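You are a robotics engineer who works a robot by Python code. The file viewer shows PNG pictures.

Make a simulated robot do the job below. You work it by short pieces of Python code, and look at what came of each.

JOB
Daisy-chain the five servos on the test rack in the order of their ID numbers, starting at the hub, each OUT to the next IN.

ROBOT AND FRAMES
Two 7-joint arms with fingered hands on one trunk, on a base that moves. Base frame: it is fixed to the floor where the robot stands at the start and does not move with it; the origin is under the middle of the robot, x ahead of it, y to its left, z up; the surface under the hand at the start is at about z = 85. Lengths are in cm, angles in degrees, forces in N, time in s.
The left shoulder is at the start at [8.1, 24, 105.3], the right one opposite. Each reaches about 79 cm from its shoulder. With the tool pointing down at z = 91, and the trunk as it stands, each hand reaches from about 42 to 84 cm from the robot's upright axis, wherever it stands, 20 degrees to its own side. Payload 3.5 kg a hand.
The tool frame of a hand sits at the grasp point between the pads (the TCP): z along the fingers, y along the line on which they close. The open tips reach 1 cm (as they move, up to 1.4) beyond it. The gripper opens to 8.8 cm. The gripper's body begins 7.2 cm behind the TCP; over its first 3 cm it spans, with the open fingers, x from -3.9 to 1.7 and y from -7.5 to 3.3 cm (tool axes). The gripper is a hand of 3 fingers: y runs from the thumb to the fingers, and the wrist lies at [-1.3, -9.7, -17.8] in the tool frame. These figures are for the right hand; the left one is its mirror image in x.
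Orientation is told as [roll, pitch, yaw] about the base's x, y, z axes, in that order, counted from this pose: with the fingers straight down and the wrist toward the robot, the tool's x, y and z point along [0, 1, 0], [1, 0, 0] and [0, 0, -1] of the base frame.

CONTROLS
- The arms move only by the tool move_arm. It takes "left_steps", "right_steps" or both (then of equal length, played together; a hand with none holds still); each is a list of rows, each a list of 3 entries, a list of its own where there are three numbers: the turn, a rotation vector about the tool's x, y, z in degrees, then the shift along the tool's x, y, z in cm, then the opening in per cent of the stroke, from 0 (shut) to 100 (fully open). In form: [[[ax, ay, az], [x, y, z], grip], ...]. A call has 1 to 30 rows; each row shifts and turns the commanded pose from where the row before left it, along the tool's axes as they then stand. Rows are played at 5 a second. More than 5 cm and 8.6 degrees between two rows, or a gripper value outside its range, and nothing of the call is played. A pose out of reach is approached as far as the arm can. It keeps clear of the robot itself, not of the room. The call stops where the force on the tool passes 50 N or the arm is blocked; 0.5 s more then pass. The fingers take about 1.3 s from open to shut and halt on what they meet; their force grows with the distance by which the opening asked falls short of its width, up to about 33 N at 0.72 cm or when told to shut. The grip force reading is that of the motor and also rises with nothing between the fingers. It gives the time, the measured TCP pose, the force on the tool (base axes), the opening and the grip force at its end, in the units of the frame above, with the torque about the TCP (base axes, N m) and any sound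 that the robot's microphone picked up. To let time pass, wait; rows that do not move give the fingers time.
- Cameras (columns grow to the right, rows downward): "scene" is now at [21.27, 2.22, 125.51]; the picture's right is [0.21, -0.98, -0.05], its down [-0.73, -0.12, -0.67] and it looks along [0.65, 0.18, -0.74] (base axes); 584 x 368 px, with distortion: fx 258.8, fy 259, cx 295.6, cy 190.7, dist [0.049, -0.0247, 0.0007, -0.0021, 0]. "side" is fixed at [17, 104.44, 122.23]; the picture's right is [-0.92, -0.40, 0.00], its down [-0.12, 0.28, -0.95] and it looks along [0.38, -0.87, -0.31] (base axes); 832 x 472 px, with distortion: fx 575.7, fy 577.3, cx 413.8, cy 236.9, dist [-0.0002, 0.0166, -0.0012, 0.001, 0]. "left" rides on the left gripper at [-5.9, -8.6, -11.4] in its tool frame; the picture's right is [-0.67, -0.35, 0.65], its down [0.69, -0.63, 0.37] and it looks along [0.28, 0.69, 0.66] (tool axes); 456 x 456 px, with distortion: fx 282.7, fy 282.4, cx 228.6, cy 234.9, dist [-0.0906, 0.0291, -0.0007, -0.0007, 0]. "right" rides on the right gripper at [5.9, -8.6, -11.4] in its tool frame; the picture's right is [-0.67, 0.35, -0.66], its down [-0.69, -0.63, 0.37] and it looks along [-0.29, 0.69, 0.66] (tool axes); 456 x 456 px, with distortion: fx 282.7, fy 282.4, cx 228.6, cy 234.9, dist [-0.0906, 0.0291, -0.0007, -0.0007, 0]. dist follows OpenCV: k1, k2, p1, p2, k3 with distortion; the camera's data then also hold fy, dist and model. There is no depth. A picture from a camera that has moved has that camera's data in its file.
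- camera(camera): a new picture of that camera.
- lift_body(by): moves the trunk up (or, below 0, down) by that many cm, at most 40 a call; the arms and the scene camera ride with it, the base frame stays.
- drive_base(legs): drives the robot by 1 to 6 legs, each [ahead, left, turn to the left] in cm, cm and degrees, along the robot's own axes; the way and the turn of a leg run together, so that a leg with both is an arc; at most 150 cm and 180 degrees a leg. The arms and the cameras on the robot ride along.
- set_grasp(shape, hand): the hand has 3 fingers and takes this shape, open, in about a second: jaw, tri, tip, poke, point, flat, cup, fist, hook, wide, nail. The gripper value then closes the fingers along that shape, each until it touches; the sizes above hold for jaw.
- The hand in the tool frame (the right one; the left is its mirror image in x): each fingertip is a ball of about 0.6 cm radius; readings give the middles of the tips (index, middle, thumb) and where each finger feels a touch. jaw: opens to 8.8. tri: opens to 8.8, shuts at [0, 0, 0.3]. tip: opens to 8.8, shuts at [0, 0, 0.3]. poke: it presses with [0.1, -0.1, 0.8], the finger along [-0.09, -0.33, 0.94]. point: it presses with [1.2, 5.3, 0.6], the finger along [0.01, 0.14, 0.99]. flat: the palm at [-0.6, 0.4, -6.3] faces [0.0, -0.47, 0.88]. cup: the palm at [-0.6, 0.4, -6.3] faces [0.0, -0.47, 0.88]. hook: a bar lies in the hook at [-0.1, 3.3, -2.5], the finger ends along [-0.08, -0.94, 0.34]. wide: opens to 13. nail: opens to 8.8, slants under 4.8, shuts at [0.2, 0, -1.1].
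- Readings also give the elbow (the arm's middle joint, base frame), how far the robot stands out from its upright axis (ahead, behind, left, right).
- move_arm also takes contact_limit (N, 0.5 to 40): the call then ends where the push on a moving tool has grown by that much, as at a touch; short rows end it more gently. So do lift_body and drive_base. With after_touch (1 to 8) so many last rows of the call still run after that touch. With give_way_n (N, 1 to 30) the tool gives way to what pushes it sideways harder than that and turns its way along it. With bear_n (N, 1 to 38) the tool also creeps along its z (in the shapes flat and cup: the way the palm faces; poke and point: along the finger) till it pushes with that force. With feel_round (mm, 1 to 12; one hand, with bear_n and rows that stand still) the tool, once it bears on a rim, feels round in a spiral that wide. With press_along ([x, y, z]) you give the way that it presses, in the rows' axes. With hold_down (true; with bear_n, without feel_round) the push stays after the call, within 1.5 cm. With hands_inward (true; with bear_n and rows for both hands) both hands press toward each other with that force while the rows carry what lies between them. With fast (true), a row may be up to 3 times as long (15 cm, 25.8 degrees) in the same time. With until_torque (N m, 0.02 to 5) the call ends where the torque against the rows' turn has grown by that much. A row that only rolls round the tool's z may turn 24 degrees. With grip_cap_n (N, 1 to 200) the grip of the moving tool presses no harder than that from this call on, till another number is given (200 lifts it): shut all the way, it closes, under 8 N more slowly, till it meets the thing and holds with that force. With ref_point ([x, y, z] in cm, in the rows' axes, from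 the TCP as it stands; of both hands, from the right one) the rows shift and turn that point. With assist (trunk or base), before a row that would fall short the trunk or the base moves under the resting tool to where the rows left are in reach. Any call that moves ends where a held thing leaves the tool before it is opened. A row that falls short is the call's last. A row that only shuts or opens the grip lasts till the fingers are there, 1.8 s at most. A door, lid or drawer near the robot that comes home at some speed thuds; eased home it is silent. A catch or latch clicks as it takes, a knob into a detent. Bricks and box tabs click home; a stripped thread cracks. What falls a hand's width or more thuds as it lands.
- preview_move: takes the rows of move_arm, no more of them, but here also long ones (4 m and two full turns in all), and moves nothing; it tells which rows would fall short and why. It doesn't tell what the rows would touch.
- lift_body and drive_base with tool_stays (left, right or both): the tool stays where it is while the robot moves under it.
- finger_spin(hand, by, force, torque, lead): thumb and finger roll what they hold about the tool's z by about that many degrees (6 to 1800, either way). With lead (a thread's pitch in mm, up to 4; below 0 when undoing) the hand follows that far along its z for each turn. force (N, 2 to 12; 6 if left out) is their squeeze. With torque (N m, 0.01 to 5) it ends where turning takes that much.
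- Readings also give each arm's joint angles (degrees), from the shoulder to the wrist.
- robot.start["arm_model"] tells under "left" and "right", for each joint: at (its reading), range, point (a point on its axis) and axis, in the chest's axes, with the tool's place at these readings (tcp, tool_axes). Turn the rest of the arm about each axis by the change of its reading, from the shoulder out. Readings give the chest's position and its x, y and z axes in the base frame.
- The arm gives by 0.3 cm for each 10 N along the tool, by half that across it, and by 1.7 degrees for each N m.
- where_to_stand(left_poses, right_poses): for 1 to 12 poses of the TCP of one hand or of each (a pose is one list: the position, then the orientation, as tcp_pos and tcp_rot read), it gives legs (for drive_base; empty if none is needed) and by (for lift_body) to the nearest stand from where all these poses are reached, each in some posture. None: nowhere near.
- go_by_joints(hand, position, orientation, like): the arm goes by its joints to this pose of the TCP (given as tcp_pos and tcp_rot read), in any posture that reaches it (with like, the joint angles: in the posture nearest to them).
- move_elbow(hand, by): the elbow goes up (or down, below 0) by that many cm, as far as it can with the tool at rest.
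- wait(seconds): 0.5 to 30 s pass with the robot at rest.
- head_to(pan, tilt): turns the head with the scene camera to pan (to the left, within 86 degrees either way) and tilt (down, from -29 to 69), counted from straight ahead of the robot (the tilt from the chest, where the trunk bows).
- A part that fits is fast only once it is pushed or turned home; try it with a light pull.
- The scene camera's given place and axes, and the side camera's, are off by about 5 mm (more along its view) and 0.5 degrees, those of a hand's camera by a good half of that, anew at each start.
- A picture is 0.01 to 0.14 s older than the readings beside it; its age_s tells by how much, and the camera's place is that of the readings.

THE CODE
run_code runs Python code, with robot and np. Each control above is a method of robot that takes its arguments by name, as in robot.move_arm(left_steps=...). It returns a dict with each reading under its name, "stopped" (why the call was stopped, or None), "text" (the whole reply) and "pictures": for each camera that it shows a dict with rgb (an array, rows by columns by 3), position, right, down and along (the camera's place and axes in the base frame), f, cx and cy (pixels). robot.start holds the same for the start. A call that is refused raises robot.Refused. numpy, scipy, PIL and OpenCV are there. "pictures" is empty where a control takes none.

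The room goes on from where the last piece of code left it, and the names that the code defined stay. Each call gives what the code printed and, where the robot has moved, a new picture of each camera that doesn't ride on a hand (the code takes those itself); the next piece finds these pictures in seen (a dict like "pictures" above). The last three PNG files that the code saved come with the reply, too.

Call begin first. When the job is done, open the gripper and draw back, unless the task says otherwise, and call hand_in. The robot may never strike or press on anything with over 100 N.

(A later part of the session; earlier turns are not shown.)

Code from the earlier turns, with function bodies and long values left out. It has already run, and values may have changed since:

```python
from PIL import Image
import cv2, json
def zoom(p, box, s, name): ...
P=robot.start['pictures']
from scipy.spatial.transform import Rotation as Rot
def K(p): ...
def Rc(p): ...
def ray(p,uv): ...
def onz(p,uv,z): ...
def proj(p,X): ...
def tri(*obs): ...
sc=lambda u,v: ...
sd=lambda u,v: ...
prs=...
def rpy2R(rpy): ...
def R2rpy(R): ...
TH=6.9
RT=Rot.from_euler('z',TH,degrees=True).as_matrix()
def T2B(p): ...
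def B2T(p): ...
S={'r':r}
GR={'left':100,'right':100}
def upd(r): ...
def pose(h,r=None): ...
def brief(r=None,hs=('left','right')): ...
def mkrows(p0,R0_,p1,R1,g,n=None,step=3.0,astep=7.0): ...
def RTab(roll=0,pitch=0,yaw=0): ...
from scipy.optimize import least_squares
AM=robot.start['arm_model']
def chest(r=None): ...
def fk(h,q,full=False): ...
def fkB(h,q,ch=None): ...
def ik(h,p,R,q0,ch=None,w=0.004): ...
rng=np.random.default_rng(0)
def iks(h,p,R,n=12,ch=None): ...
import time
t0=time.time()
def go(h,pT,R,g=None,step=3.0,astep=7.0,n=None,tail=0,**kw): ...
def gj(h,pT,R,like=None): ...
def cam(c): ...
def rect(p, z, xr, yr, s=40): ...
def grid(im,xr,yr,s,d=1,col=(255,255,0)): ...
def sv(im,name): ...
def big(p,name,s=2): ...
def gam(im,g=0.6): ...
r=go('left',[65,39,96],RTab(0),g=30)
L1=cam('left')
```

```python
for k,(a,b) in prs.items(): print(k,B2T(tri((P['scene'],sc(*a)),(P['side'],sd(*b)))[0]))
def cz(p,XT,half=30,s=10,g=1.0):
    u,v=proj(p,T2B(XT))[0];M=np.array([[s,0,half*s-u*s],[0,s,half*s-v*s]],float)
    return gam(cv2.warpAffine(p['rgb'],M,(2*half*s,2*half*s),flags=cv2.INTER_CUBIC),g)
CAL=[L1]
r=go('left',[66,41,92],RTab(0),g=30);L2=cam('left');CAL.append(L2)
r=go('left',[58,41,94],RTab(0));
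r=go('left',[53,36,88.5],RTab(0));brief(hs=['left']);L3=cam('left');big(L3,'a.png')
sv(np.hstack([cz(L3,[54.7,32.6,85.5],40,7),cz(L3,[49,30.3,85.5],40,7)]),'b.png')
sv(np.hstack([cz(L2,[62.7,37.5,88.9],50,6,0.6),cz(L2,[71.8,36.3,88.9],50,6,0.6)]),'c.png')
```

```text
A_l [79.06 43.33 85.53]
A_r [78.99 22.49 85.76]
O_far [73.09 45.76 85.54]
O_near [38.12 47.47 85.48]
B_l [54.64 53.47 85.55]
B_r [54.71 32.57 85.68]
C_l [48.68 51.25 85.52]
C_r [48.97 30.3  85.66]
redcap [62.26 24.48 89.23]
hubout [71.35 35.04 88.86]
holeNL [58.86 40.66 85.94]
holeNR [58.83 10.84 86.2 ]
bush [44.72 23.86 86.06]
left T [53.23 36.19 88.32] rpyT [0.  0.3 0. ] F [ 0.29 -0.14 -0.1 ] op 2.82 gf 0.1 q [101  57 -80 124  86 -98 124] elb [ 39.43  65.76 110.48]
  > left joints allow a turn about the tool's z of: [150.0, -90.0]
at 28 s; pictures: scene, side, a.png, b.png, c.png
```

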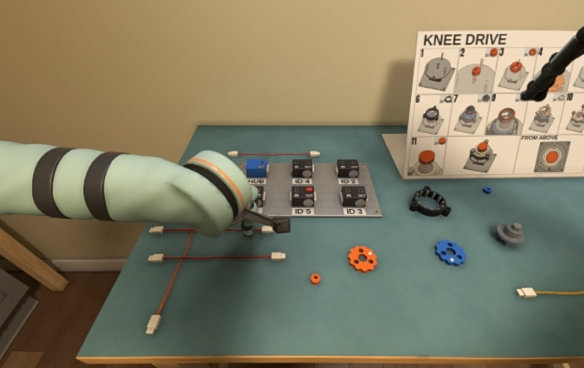

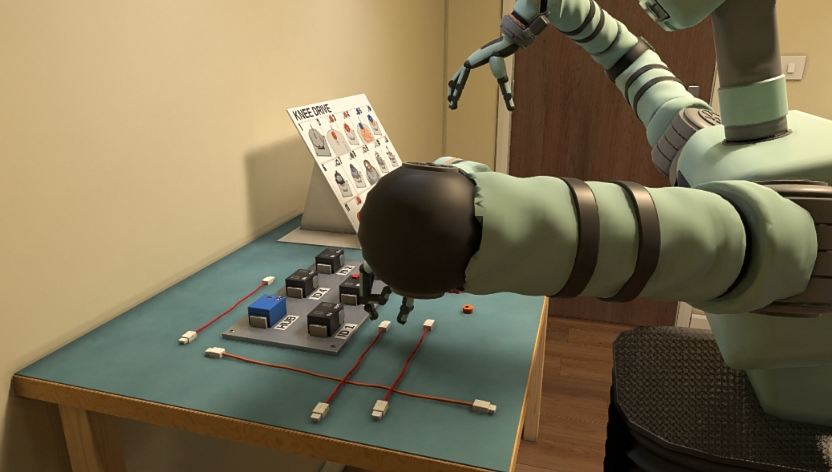

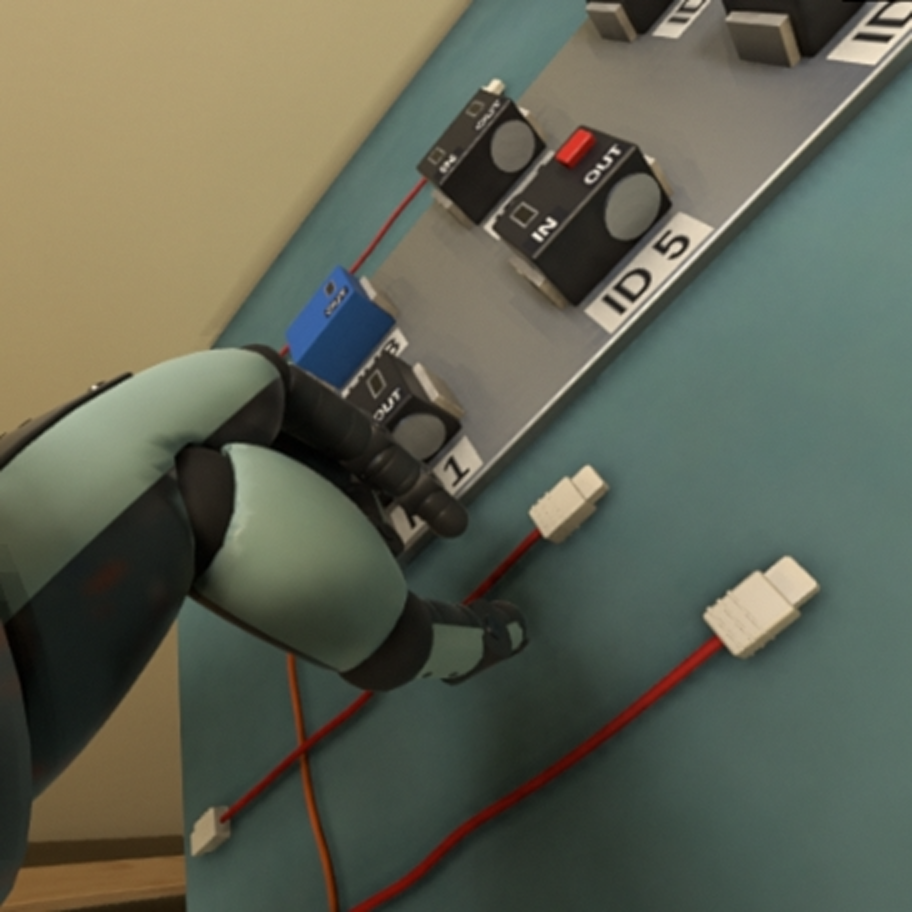

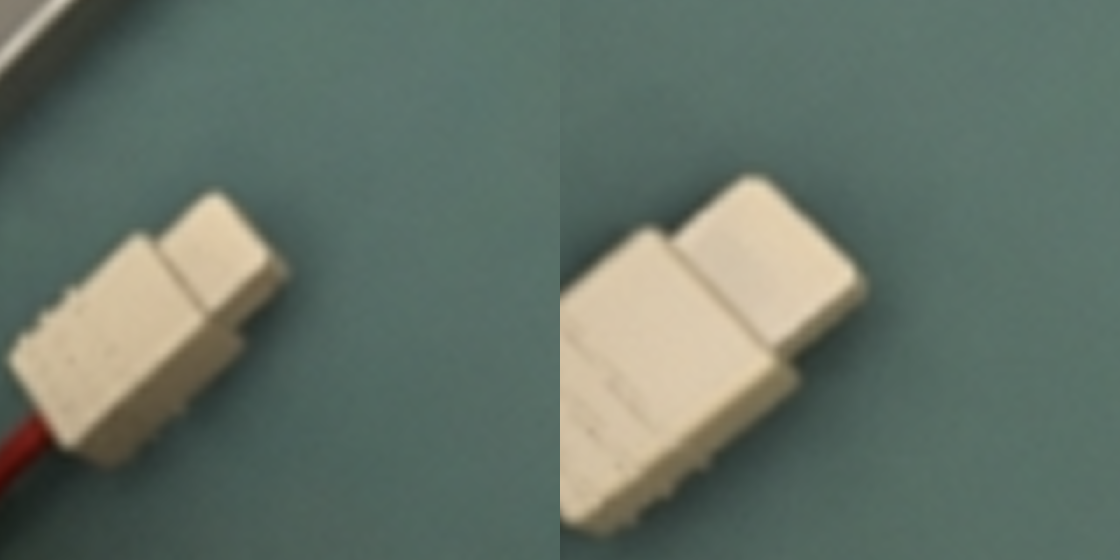

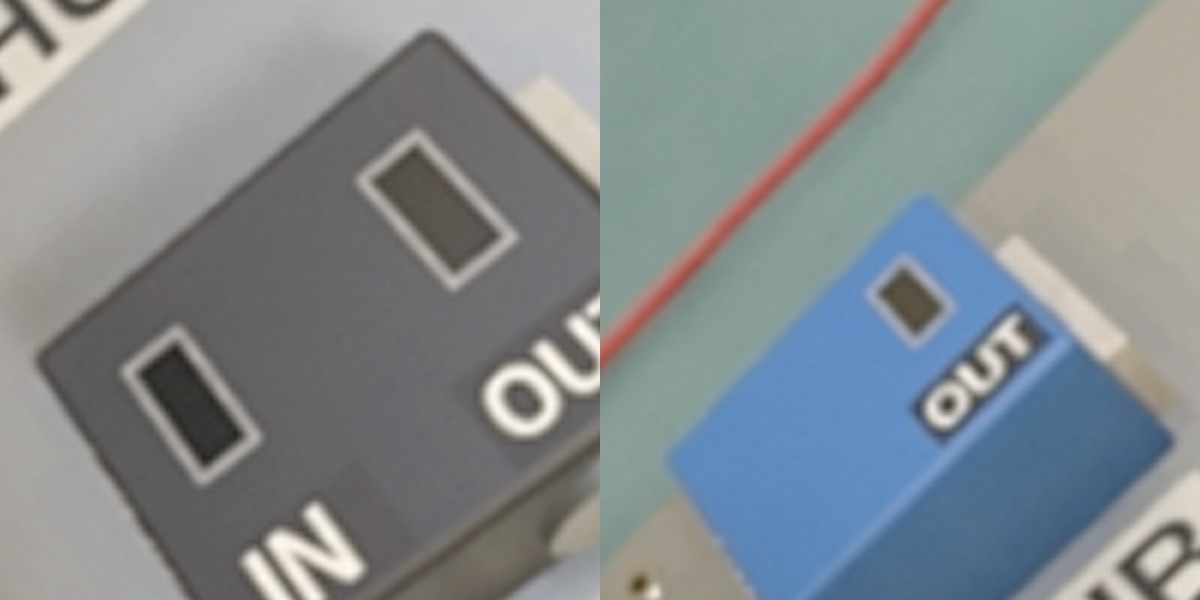

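```python
CALL=[];
def shot(h,lst):
    upd(robot.wait(seconds=0.5));p=cam(h);p['tcp']=pose(h);lst.append(p);return p
go('left',[53,36,97],RTab(0))
for pT,o in [([64,38,96],(0,0,0)),([66,38,93],(-20,0,0)),([63,39,93],(-45,0,0)),([72,37,93],(-45,0,0)),([70,28,94],(-45,0,0)),([63,28,94],(-45,0,0)),([63,19,94],(-45,0,0)),([68,22,95],(-20,0,-25)),([66,26,96],(0,15,-30)),([66,34,96],(15,0,0)),([64,36,96],(0,-15,20)),([68,38,97],(-15,15,20))]:
    r=go('left',pT,RTab(*o));p=shot('left',CALL);print(B2T(p['tcp'][0])-pT,R2rpy(RT.T@p['tcp'][1])-o,r['stopped'],np.round(r['left_joint angles']))
sv(np.vstack([np.hstack([p['rgb'] for p in CALL[i:i+4]]) for i in (0,4,8)]),'a.png')
```

```text
[ 0.15  0.16 -0.09] [-0.  -0.2 -0. ] None [105.  56. -73.  99.  94. -93.  97.]
[-0.13 -0.24  0.08] [0.  0.1 0.1] None [ 92.  60. -65.  98.  86. -71.  91.]
[ 0.09  0.18 -0.13] [ 0.1  0.  -0.1] None [ 75.  70. -54. 106.  86. -44.  84.]
[-0.1  -0.09  0.15] [ 0.  -0.1 -0.2] None [ 82.  54. -55.  80.  97. -47.  67.]
[0.25 0.03 0.  ] [-0.   0.1  0.3] None [ 88.  47. -61.  84.  82. -48.  88.]
[-0.16 -0.04  0.1 ] [-0.4  0.1 -0.1] None [ 84.  54. -59. 105.  71. -53. 107.]
[ 0.05 -0.03 -0.28] [ 0.2  0.1 -0.1] None [ 89.  39. -62.  96.  66. -59. 115.]
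[-0.2   0.06  0.2 ] [-0.2 -0.2 -0.1] None [100.  34. -64.  69. 101. -67.  56.]
[-0.04  0.05  0.05] [ 0.5 -0.2  0.3] None [110.  30. -70.  60. 113. -93.  53.]
[ 0.11 -0.11 -0.15] [-0.1  0.  -0.2] None [116.  41. -86.  84.  97. -99.  96.]
[ 0.05 -0.03 -0.11] [ 0.1  0.4 -0.1] None [ 118.   48.  -92.  103.   88. -104.  137.]
[-0.07  0.2   0.19] [-0.2 -0.3 -0. ] None [109.  52. -78.  79. 110. -88. 105.]
at 52 s; pictures: scene, side, a.png
```

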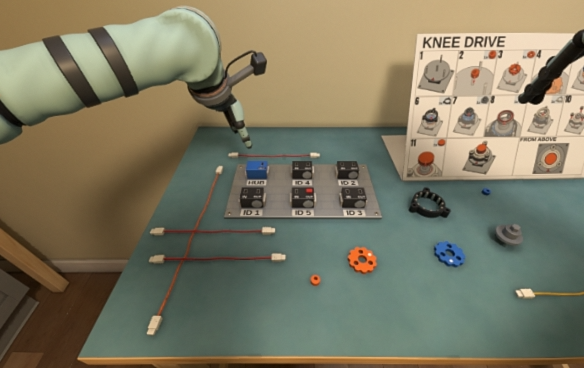

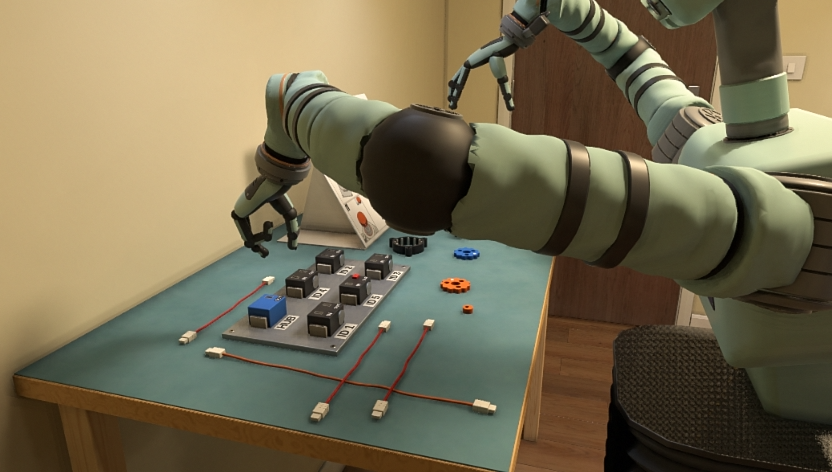

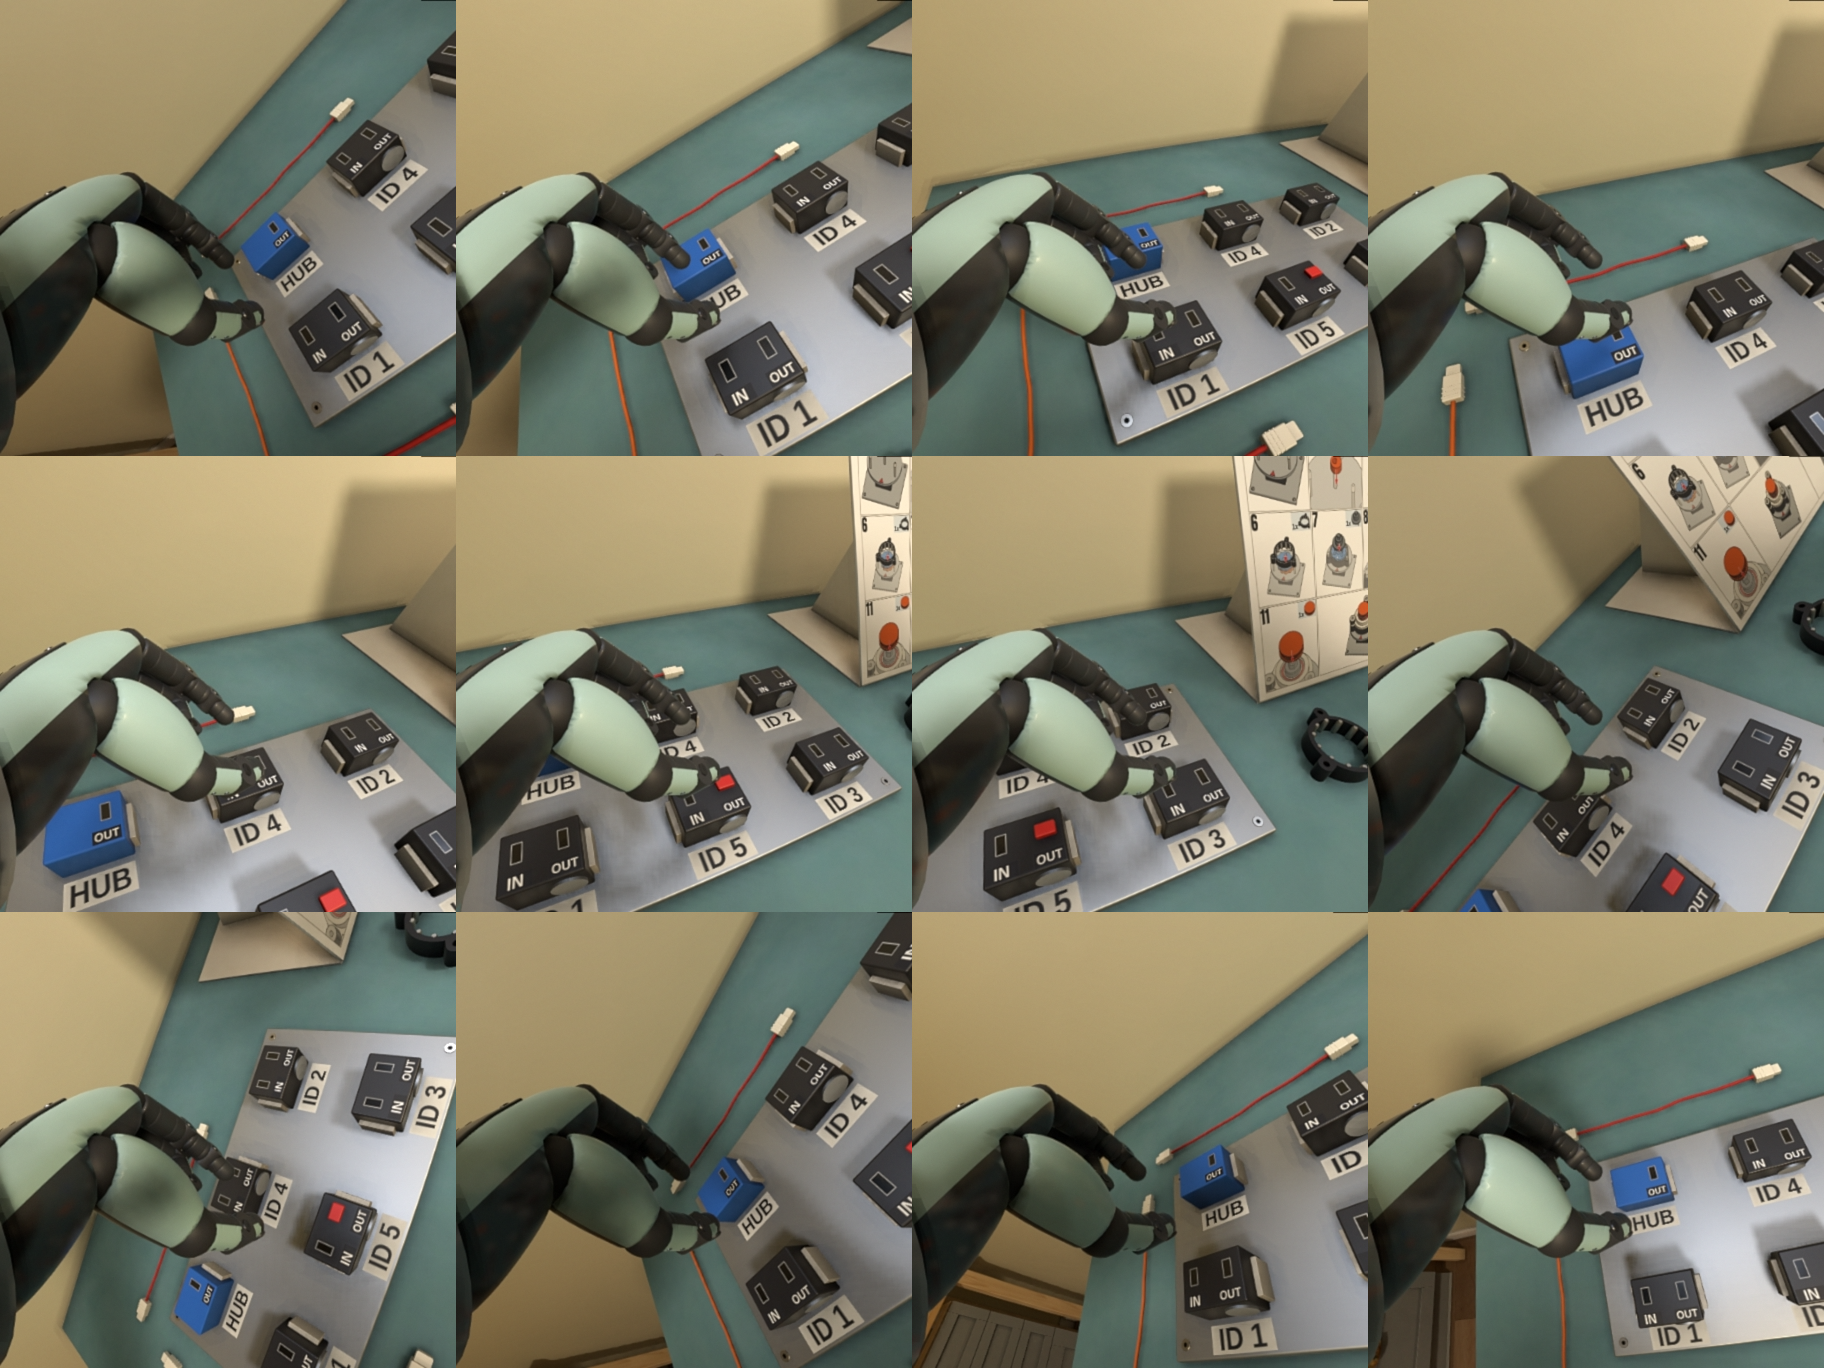

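```python
SOCK={'H_o':[71.82,36.25],'4_i':[71.85,28.27],'4_o':[71.88,25.62],'2_i':[71.88,17.8],'2_o':[71.88,15.15],'1_i':[62.7,38.85],'1_o':[62.7,36.2],'5_i':[62.7,28.3],'3_i':[62.7,17.8],'3_o':[62.7,15.15]}
ZS=88.9
def socktmpl(s,blur,a=1.16,b=0.62,w=0.1):
    n=4;H,W=int(1.7*s),int(1.2*s)
    yy,xx=np.meshgrid((np.arange(H*n)+.5)/n-H/2,(np.arange(W*n)+.5)/n-W/2,indexing='ij');yy=np.abs(yy)/s;xx=np.abs(xx)/s
    t=((yy<a/2+w/2)&(xx<b/2+w/2)).astype(float)-((yy<a/2-w/2)&(xx<b/2-w/2))*1.1
    t=cv2.resize(t.astype(np.float32),(W,H),interpolation=cv2.INTER_AREA)
    return cv2.GaussianBlur(t,(0,0),blur*s)
def findsock(p,xy,z=None,rad=0.7,s=40,blur=0.045):
    z=z or ZS
    u,v=proj(p,T2B([xy[0],xy[1],z]))[0];H,W=p['rgb'].shape[:2]
    if (T2B([xy[0],xy[1],z])-p['position'])@p['along']<3 or not(10<u<W-10 and 10<v<H-10): return None
    xr=(xy[0]-.85-rad,xy[0]+.85+rad);yr=(xy[1]-.6-rad,xy[1]+.6+rad)
    im=rect(p,z,xr,yr,s)[:,:,0].astype(np.float32);t=socktmpl(s,blur)
    c=cv2.matchTemplate(im,t,cv2.TM_CCOEFF_NORMED);i,j=np.unravel_index(c.argmax(),c.shape)
    if not(0<i<c.shape[0]-1 and 0<j<c.shape[1]-1): return None
    di=.5*(c[i-1,j]-c[i+1,j])/(c[i-1,j]-2*c[i,j]+c[i+1,j]);dj=.5*(c[i,j-1]-c[i,j+1])/(c[i,j-1]-2*c[i,j]+c[i,j+1])
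    X=xr[1]-(i+di+(t.shape[0]-1)/2)/s;Y=yr[1]-(j+dj+(t.shape[1]-1)/2)/s
    return np.array([X,Y]),float(c[i,j]),proj(p,T2B([X,Y,z]))[0]
OBL=[]
for i,p in enumerate(CALL):
    s=''
    for k,xy in SOCK.items():
        f=findsock(p,xy)
        if f and f[1]>0.7: OBL.append((i,k,f[2]));s+=' %s %s %.2f'%(k,f[0]-xy,f[1])
    print(i,s)
for p in CALL[:4]:
    t,R=p['tcp'];print(R.T@(p['position']-t),np.round((R.T@Rc(p)).T.ravel()*100,2))
```

```text
0  H_o [0.02 0.08] 0.94 4_i [0.04 0.05] 0.93 4_o [0.02 0.06] 0.94 1_i [-0.02  0.05] 0.94 1_o [-0.01  0.06] 0.93 5_i [ 0.05 -0.05] 0.90
1  H_o [-0.14  0.11] 0.95 4_i [-0.14  0.12] 0.92 4_o [-0.15  0.15] 0.91 2_i [-0.1   0.01] 0.77 1_i [-0.14  0.08] 0.89 1_o [-0.13  0.11] 0.93 5_i [-0.08  0.04] 0.94
2  H_o [-0.31  0.23] 0.91 4_i [-0.26  0.29] 0.80 4_o [-0.28  0.34] 0.82 1_o [-0.2   0.21] 0.94 5_i [-0.15  0.2 ] 0.92
3  4_i [-0.18  0.14] 0.93 4_o [-0.18  0.17] 0.91 2_i [-0.12  0.04] 0.76
4  H_o [-0.13  0.22] 0.93 2_i [-0.09  0.22] 0.92 2_o [-0.08  0.26] 0.86 3_i [0.06 0.16] 0.74
5  2_i [0.08 0.18] 0.81 2_o [0.09 0.2 ] 0.81 1_i [0.07 0.2 ] 0.91 1_o [0.08 0.24] 0.92 3_i [0.19 0.12] 0.93 3_o [0.21 0.15] 0.91
6  2_o [-0.07  0.27] 0.89 5_i [-0.03  0.2 ] 0.91 3_o [0.05 0.21] 0.94
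7  4_i [0.16 0.  ] 0.93 2_i [ 0.22 -0.13] 0.93 2_o [ 0.24 -0.1 ] 0.93 3_i [ 0.3  -0.19] 0.93 3_o [ 0.33 -0.16] 0.88
8  H_o [ 0.02 -0.1 ] 0.93 4_i [ 0.04 -0.11] 0.92 2_i [ 0.09 -0.25] 0.91 2_o [ 0.12 -0.25] 0.93 1_o [ 0.02 -0.11] 0.95 5_i [ 0.08 -0.2 ] 0.93 3_i [ 0.16 -0.33] 0.92 3_o [ 0.18 -0.3 ] 0.92
9  H_o [ 0.07 -0.06] 0.92 4_i [ 0.07 -0.09] 0.94 4_o [ 0.05 -0.07] 0.93 2_i [ 0.09 -0.24] 0.91 1_i [ 0.04 -0.08] 0.94 1_o [ 0.05 -0.07] 0.94 5_i [ 0.1  -0.18] 0.90
10  H_o [-0.21  0.25] 0.91 4_i [-0.19  0.21] 0.94 4_o [-0.2   0.23] 0.92 1_i [-0.26  0.22] 0.92 1_o [-0.24  0.23] 0.92
11  H_o [-0.03  0.17] 0.93 4_i [-0.01  0.25] 0.92 4_o [-0.04  0.3 ] 0.93 1_i [0.06 0.12] 0.90 1_o [0.08 0.16] 0.92 5_i [0.13 0.16] 0.92
[ -5.78  -8.48 -11.49] [-67.05 -34.8   65.51  68.47 -63.02  36.61  28.54  69.4   66.1 ]
[ -5.66  -8.59 -11.33] [-66.91 -34.9   65.61  68.64 -62.87  36.55  28.48  69.5   66.02]
[ -5.77  -8.62 -11.53] [-67.08 -35.11  65.33  68.53 -63.02  36.5   28.35  69.25  66.33]
[ -5.88  -8.34 -11.42] [-67.14 -34.96  65.34  68.42 -63.12  36.54  28.47  69.25  66.3 ]
at 52 s; pictures: none, as the robot has not moved
```

```python
def corr(p,x):
    q=dict(p);R=Rc(p);q['position']=np.array(p['position'])+R@x[:3];R2=R@Rot.from_rotvec(np.radians(x[3:6])).as_matrix()
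    q['right'],q['down'],q['along']=R2.T;return q
KS=list(SOCK)
def fit(lst,obs,perview=None):
    def f(x):
        out=[];cs=[corr(p,x[:6]) for p in lst]
        if perview: cs=[corr(p,x[27+6*i:33+6*i]) for i,p in enumerate(cs)]
        for i,k,uv in obs:
            j=KS.index(k);out.append(proj(cs[i],T2B([x[7+2*j],x[8+2*j],x[6]]))[0]-uv)
        pri=[x[:3]/0.3*0.3,x[3:6]/0.3*0.3,0.01*(x[7:27]-np.array([SOCK[k] for k in KS]).ravel())]
        if perview: pri.append((x[27:].reshape(-1,6)/np.array([perview[0]]*3+[perview[1]]*3)).ravel()*0.2)
        return np.concatenate(out+pri)
    x0=np.r_[np.zeros(6),ZS,np.array([SOCK[k] for k in KS]).ravel(),np.zeros(6*len(lst) if perview else 0)]
    s=least_squares(f,x0);res=s.fun[:2*len(obs)].reshape(-1,2);return s.x,res
x,res=fit(CALL,OBL);print(x[:7],res.std());print(x[7:27].reshape(-1,2))
for i in range(12): print(i,np.array([res[j] for j,o in enumerate(OBL) if o[0]==i]).mean(0),end=';')
x2,res=fit(CALL,OBL,(0.1,0.15));print('\n',x2[:7],res.std());print(dict(zip(KS,x2[7:27].reshape(-1,2))));print(x2[27:].reshape(-1,6))
```

```text
[ 0.4   0.28  0.    0.06 -0.05 -0.15 88.68] 0.9841542398243445
[[71.39 36.17]
 [71.47 28.21]
 [71.47 25.61]
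 [71.58 17.63]
 [71.64 15.04]
 [62.35 38.71]
 [62.34 36.1 ]
 [62.41 28.16]
 [62.55 17.58]
 [62.59 14.97]]
0 [ 0.64 -0.15];1 [-0.77 -0.99];2 [-0.84 -0.96];3 [-2.07  0.17];4 [-0.38 -0.61];5 [0.48 1.16];6 [ 0.14 -1.18];7 [1.03 0.8 ];8 [-0.06 -0.33];9 [0.04 1.17];10 [ 0.65 -1.85];11 [0.36 1.86];
 [ 0.31  0.17  0.03 -0.06  0.06 -0.07 88.71] 0.035229536534080716
{'H_o': array([71.48, 36.18]), '4_i': array([71.54, 28.24]), '4_o': array([71.56, 25.62]), '2_i': array([71.62, 17.68]), '2_o': array([71.64, 15.06]), '1_i': array([62.4 , 38.73]), '1_o': array([62.42, 36.12]), '5_i': array([62.48, 28.16]), '3_i': array([62.56, 17.6 ]), '3_o': array([62.59, 14.99])}
[[ 0.04 -0.01  0.02 -0.01  0.03  0.02]
 [-0.02 -0.07  0.05 -0.03 -0.02 -0.01]
 [-0.02 -0.07  0.06  0.05 -0.05  0.04]
 [-0.09 -0.    0.05  0.   -0.09  0.05]
 [ 0.01 -0.01  0.01  0.02 -0.01 -0.06]
 [ 0.06  0.1  -0.03 -0.02 -0.01 -0.08]
 [ 0.04 -0.04  0.03  0.    0.02 -0.07]
 [ 0.05  0.06 -0.1  -0.07  0.06  0.03]
 [ 0.02  0.03  0.07  0.01  0.    0.06]
 [-0.03  0.1  -0.02 -0.02  0.03 -0.02]
 [ 0.05 -0.1   0.02  0.1   0.05  0.01]
 [-0.03  0.06 -0.15 -0.06  0.03 -0.01]]
at 52 s; pictures: none, as the robot has not moved
```

```python
print('poster',B2T(tri((P['scene'],(312,152)),(P['side'],(364,247)))[0]),B2T(tri((P['scene'],(311,3)),(P['side'],(287,108)))[0]))
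go('left',[55,55,105],RTab(-20))
r=upd(robot.set_grasp(shape='tip',hand='right'))
go('right',[55,15,105],RTab(0),g=30);brief()
CALR=[]
for pT,o in [([64,16,96],(0,0,0)),([66,15,93],(20,0,0)),([63,15,93],(45,0,0)),([70,18,94],(45,0,0)),([70,26,94],(45,0,0)),([63,26,94],(45,0,0)),([68,33,94],(45,0,0)),([66,30,95],(20,0,25)),([64,26,96],(0,15,30)),([66,20,96],(-15,0,0)),([64,18,96],(0,-15,-20)),([66,16,97],(15,15,-20))]:
    r=go('right',pT,RTab(*o));p=shot('right',CALR);print(B2T(p['tcp'][0])-pT,R2rpy(RT.T@p['tcp'][1])-o,r['stopped'],np.round(r['right_joint angles']))
    if r['stopped']: break
sv(np.vstack([np.hstack([p['rgb'] for p in CALR[i:i+4]]) for i in (0,4,8)]),'a.png')
```

```text
poster [69.51  2.49 85.9 ] [ 83.89   3.27 111.9 ]
left T [ 54.71  54.88 105.35] rpyT [-19.8   0.2   0.1] F [-0.1   0.01  0.8 ] op 2.82 gf 0.1 q [ 98 100 -62 115 119 -71  69] elb [ 21.32  78.1  115.83]
right T [ 54.9   14.95 104.96] rpyT [0.  0.1 0.2] F [-0.01 -0.1   0.  ] op 2.32 gf 0.0 q [ 121   69  -76  116  112 -100  107] elb [ 34.97 -13.04 120.55]
  > right joints allow a turn about the tool's z of: [80.0, -110.0]
[ 0.28  0.16 -0.19] [0.  0.1 0.2] None [107.  58. -78.  99.  94. -89.  96.]
[-0.39 -0.07  0.14] [-0.5  0.2 -0.2] None [ 94.  64. -70. 100.  88. -66.  89.]
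[ 0.15 -0.11 -0.16] [ 0.1 -0.3  0. ] None [ 78.  72. -61. 107.  85. -38.  85.]
[-0.02  0.13 -0.04] [ 0.1 -0.2  0. ] None [ 86.  60. -64.  88.  94. -41.  75.]
[-0.04  0.05  0.27] [0.1 0.  0.1] None [ 91.  50. -66.  85.  84. -44.  89.]
[ 0.17  0.01 -0.06] [0.1 0.  0.1] None [ 87.  57. -65. 105.  71. -49. 108.]
[-0.1  -0.09  0.03] [0.  0.5 0.1] None [ 94.  42. -68.  86.  74. -48. 103.]
[-0.04  0.08 -0.05] [-0.4 -0.1 -0.1] None [102.  42. -69.  80. 101. -63.  61.]
[ 0.01 -0.07 -0.07] [0.2 0.2 0.2] None [111.  39. -76.  73. 116. -89.  56.]
[0.02 0.14 0.2 ] [ 0.2 -0.3 -0.2] None [120.  43. -91.  86.  99. -95.  97.]
[-0.06 -0.06 -0.14] [-0.1  0.1  0.3] None [ 122.   49.  -98.  105.   88. -100.  138.]
[-0.02 -0.    0.14] [ 0.2  0.1 -0.3] None [114.  57. -84.  86. 112. -84. 108.]
at 78 s; pictures: scene, side, a.png
```

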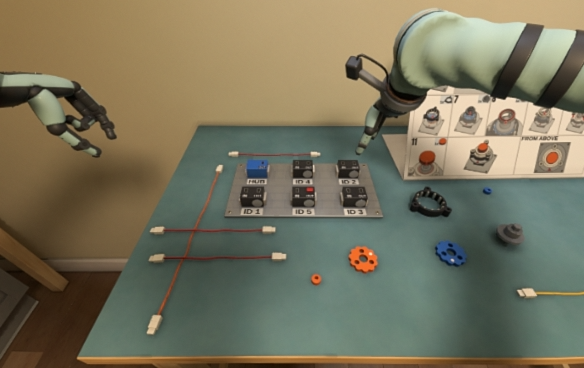

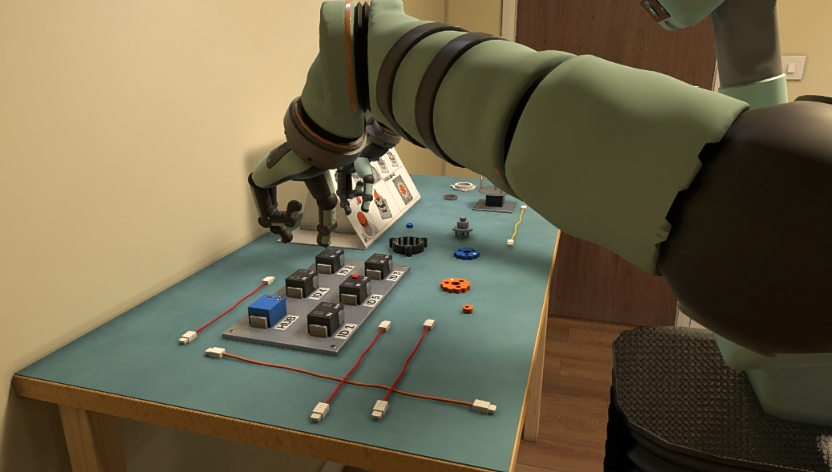

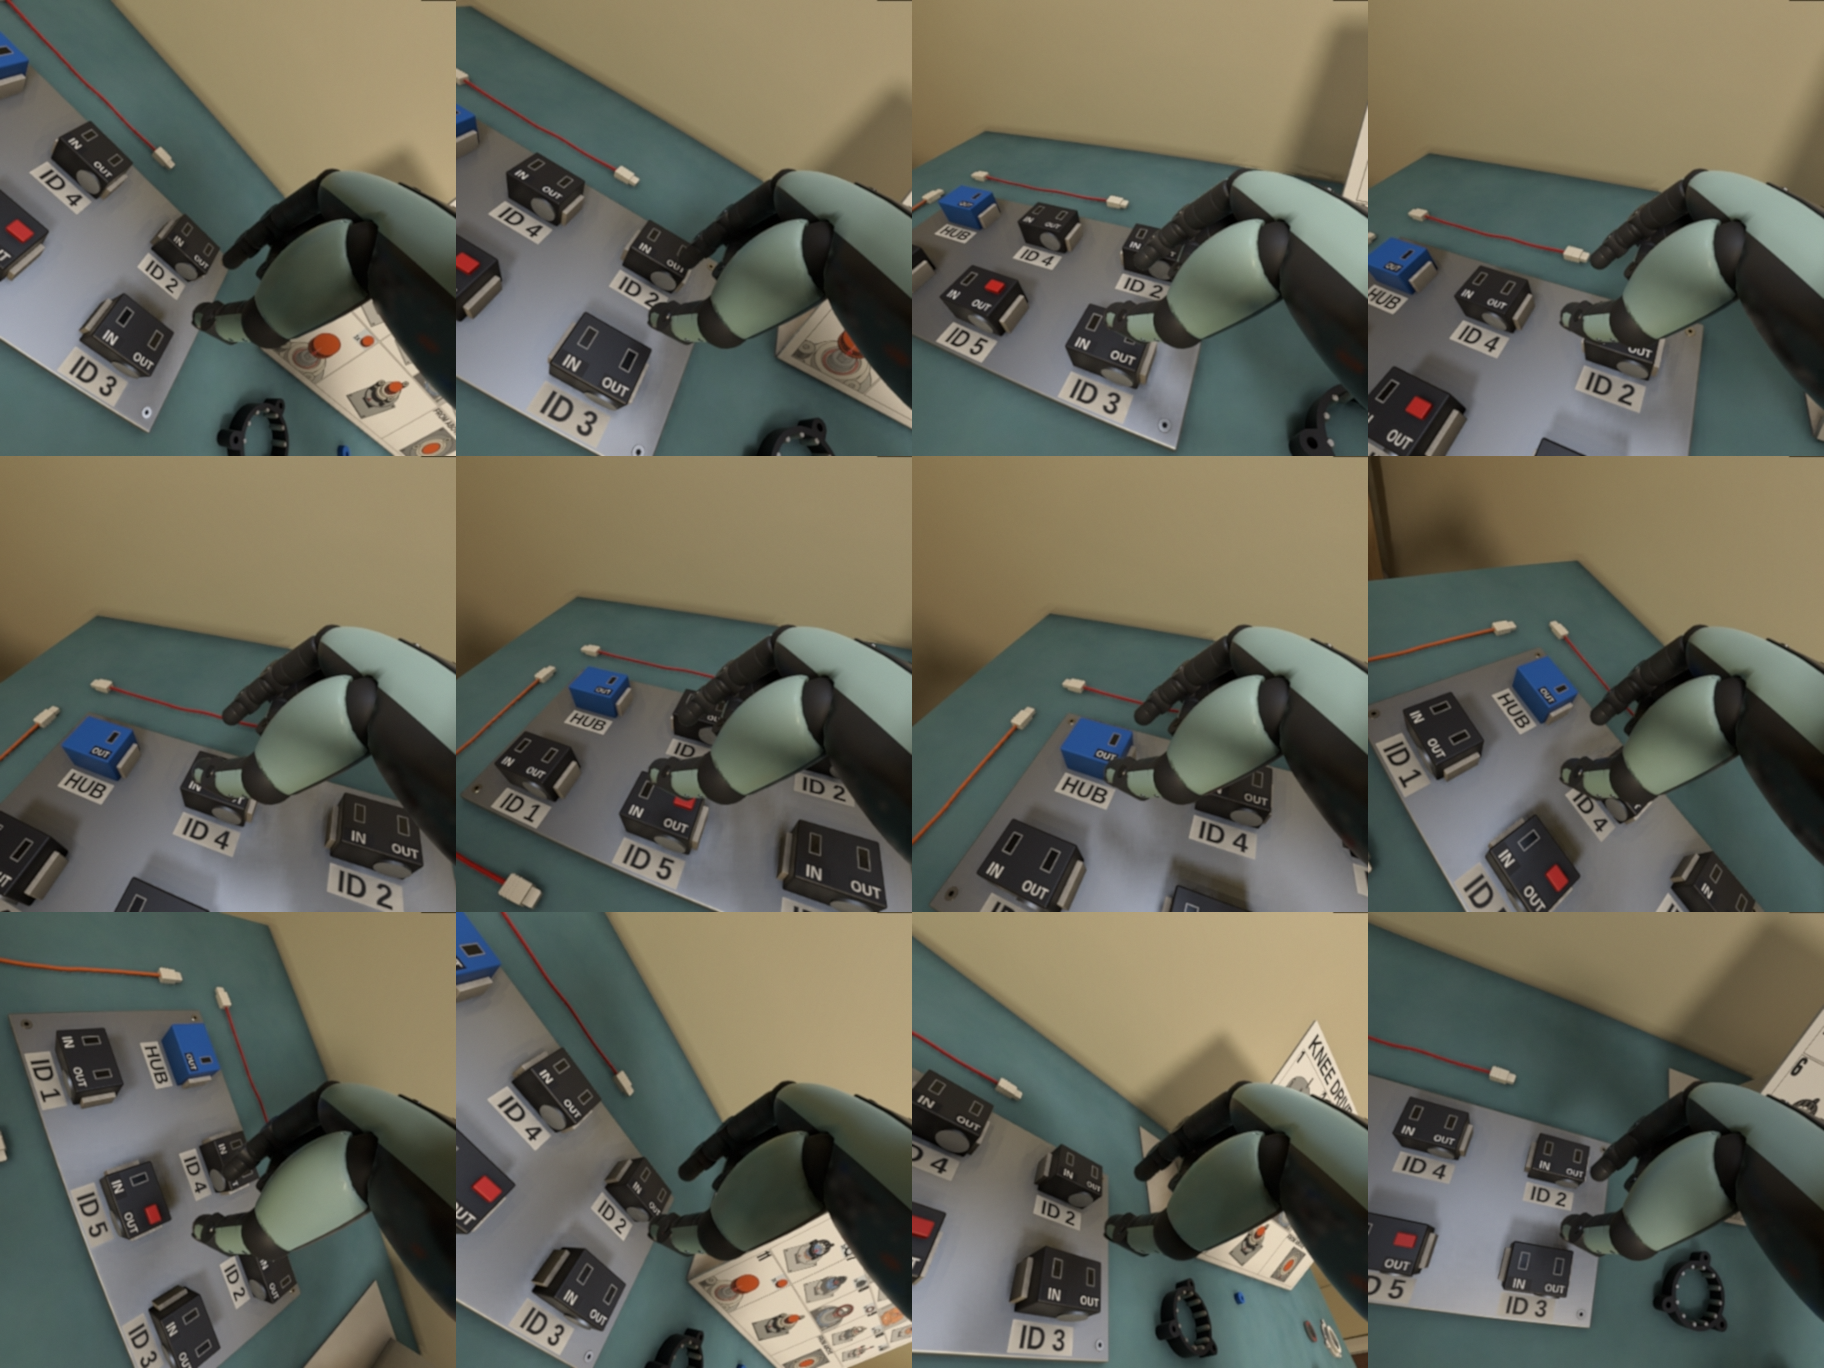

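```python
go('right',[55,8,104],RTab(0))
OBR=[]
for i,p in enumerate(CALR):
    s=''
    for k,xy in SOCK.items():
        f=findsock(p,xy,blur=0.06)
        if f and f[1]>0.8: OBR.append((i,k,f[2]));s+=' %s %.2f'%(k,f[1])
    print(i,s)
IDX={'H_o':(1,0,1),'4_i':(1,1,0),'4_o':(1,1,1),'2_i':(1,2,0),'2_o':(1,2,1),'1_i':(0,0,0),'1_o':(0,0,1),'5_i':(0,1,0),'3_i':(0,2,0),'3_o':(0,2,1)}
def sockpos(g,k):
    a,b,c=IDX[k];loc=np.array([a*g[4],-b*g[5]-c*g[6],0]);return T2B(g[:3])+Rot.from_euler('z',TH+g[3],degrees=True).apply(loc)
def jf(x):
    out=[];g=x[12:19];pv=x[19:].reshape(-1,6)
    for n,(lst,obs) in enumerate(((CALL,OBL),(CALR,OBR))):
        cs=[corr(corr(p,x[6*n:6*n+6]),pv[12*n+i]) for i,p in enumerate(lst)]
        for i,k,uv in obs: out.append((proj(cs[i],sockpos(g,k))[0]-uv)/0.08)
    return np.concatenate(out+[x[:12]/0.3,(pv/np.array([.06]*3+[.06]*3)).ravel()])
s=least_squares(jf,np.r_[np.zeros(12),62.4,38.73,88.7,0.45,9,10.5,2.6,np.zeros(144)])
x=s.x;print(x[:6],x[6:12],np.round(x[12:19],3).tolist());n=2*(len(OBL)+len(OBR));print(s.fun[:n].std()*.08,np.abs(s.fun[:n]).max()*.08,x[19:].reshape(-1,6).std(0))
print(np.sqrt(np.diag(np.linalg.inv(s.jac.T@s.jac)))[:19])
for h,lst,n in (('left',CALL,0),('right',CALR,1)):
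    A=[];B=[]
    for i,p in enumerate(lst):
        t,R=p['tcp'];q=corr(corr(p,x[6*n:6*n+6]),x[19:].reshape(-1,6)[12*n+i])
        A.append(R.T@(q['position']-t));B.append(R.T@(p['position']-t))
    print(h,np.mean(A,0),np.std(A,0),np.mean(B,0),np.std(B,0))
```

```text
0  4_i 0.94 4_o 0.94 2_i 0.93 2_o 0.91 3_i 0.94 3_o 0.97
1  4_i 0.93 4_o 0.93 2_i 0.94 3_i 0.96 3_o 0.92
2  4_i 0.83 4_o 0.85 2_i 0.90 5_i 0.93 3_i 0.94
3  H_o 0.85 4_i 0.93 4_o 0.94 5_i 0.94
4  H_o 0.93 2_i 0.93 2_o 0.94 1_o 0.95
5  H_o 0.88 1_i 0.93 1_o 0.95 5_i 0.82 3_i 0.94
6  H_o 0.95 1_i 0.96 1_o 0.94
7  H_o 0.93 2_i 0.95 1_i 0.96 1_o 0.96 5_i 0.91
8  H_o 0.93 4_i 0.91 2_o 0.91 1_i 0.95 1_o 0.96 5_i 0.96 3_i 0.97 3_o 0.98
9  H_o 0.90 4_i 0.95 4_o 0.96 2_i 0.91 2_o 0.86 3_i 0.98 3_o 0.97
10  4_i 0.93 4_o 0.94 2_i 0.90 2_o 0.82 3_i 0.96 3_o 0.96
11  4_i 0.95 4_o 0.96 2_i 0.94 2_o 0.94 3_i 0.93 3_o 0.94
[ 0.38  0.27  0.11 -0.03  0.07 -0.04] [-0.31  0.24  0.57 -0.06  0.06  0.32] [62.364, 38.681, 88.655, 0.398, 9.018, 10.513, 2.603]
0.04315524877629308 0.18790238400595172 [0.05 0.07 0.06 0.03 0.03 0.04]
[0.04 0.04 0.04 0.03 0.04 0.04 0.04 0.04 0.04 0.03 0.04 0.04 0.05 0.04 0.04 0.05 0.02 0.02 0.01]
left [ -5.8   -8.63 -11.04] [0.08 0.06 0.06] [ -5.77  -8.4  -11.46] [0.1  0.12 0.08]
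right [  5.72  -8.37 -10.75] [0.08 0.06 0.04] [  5.84  -8.51 -11.42] [0.08 0.07 0.07]
at 80 s; pictures: scene, side
```

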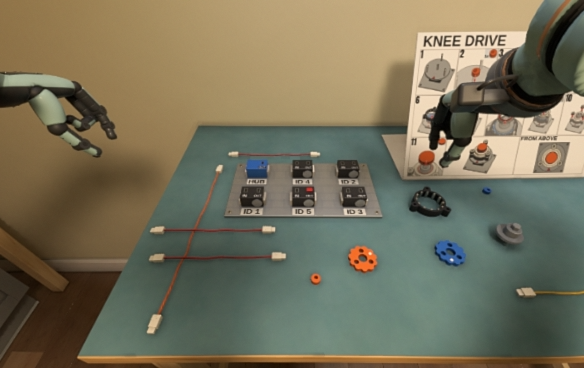

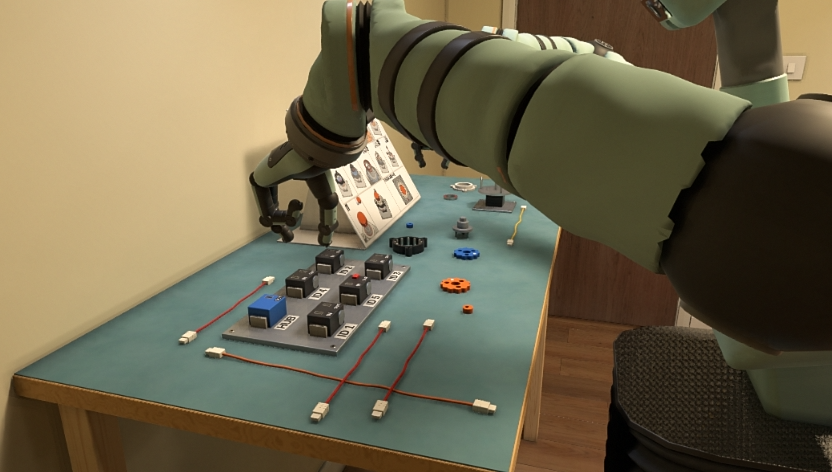

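```python
XC={'left':x[:6].copy(),'right':x[6:12].copy()};g=x[12:19].copy();g[4:]=[9.01,10.505,2.6];PV=x[19:].reshape(-1,6).copy()
SB={k:sockpos(g,k) for k in KS}
MOUNT={}
for h,lst,n in (('left',CALL,0),('right',CALR,1)):
    A=[];B=[]
    for i,p in enumerate(lst):
        t,R=p['tcp'];q=corr(corr(p,XC[h]),PV[12*n+i]);lst[i]['fix']=q
        A.append(R.T@(q['position']-t));B.append(R.T@Rc(q))
    MOUNT[h]=(np.mean(A,0),Rot.from_matrix(np.array(B)).mean().as_matrix())
TH=TH+g[3];RT=Rot.from_euler('z',TH,degrees=True).as_matrix()
SOCK={k:B2T(v)[:2] for k,v in SB.items()};ZS=float(g[2]);print(TH,SOCK,ZS)
def hcam(h):
    p=corr(cam(h),XC[h]);p['tcp']=pose(h);p['hand']=h;return p
L3c=corr(L3,XC['left'])
xr=(46.5,57);yr=(27,35)
sv(np.hstack([grid(rect(L3c,85.8,xr,yr,90),xr,yr,90),grid(rect(CALR[5]['fix'],85.8,xr,yr,90),xr,yr,90)]),'a.png')
sv(np.hstack([cz(CALL[3]['fix'],[73,45.5,85.4],30,10),cz(CALR[5]['fix'],[54.7,32.2,85.4],30,10)]),'b.png')
```

```text
7.297903940798455 {'H_o': array([71.64, 35.65]), '4_i': array([71.64, 27.74]), '4_o': array([71.64, 25.14]), '2_i': array([71.64, 17.24]), '2_o': array([71.64, 14.64]), '1_i': array([62.63, 38.25]), '1_o': array([62.63, 35.65]), '5_i': array([62.63, 27.74]), '3_i': array([62.63, 17.24]), '3_o': array([62.63, 14.64])} 88.65452177355509
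at 80 s; pictures: a.png, b.png
```

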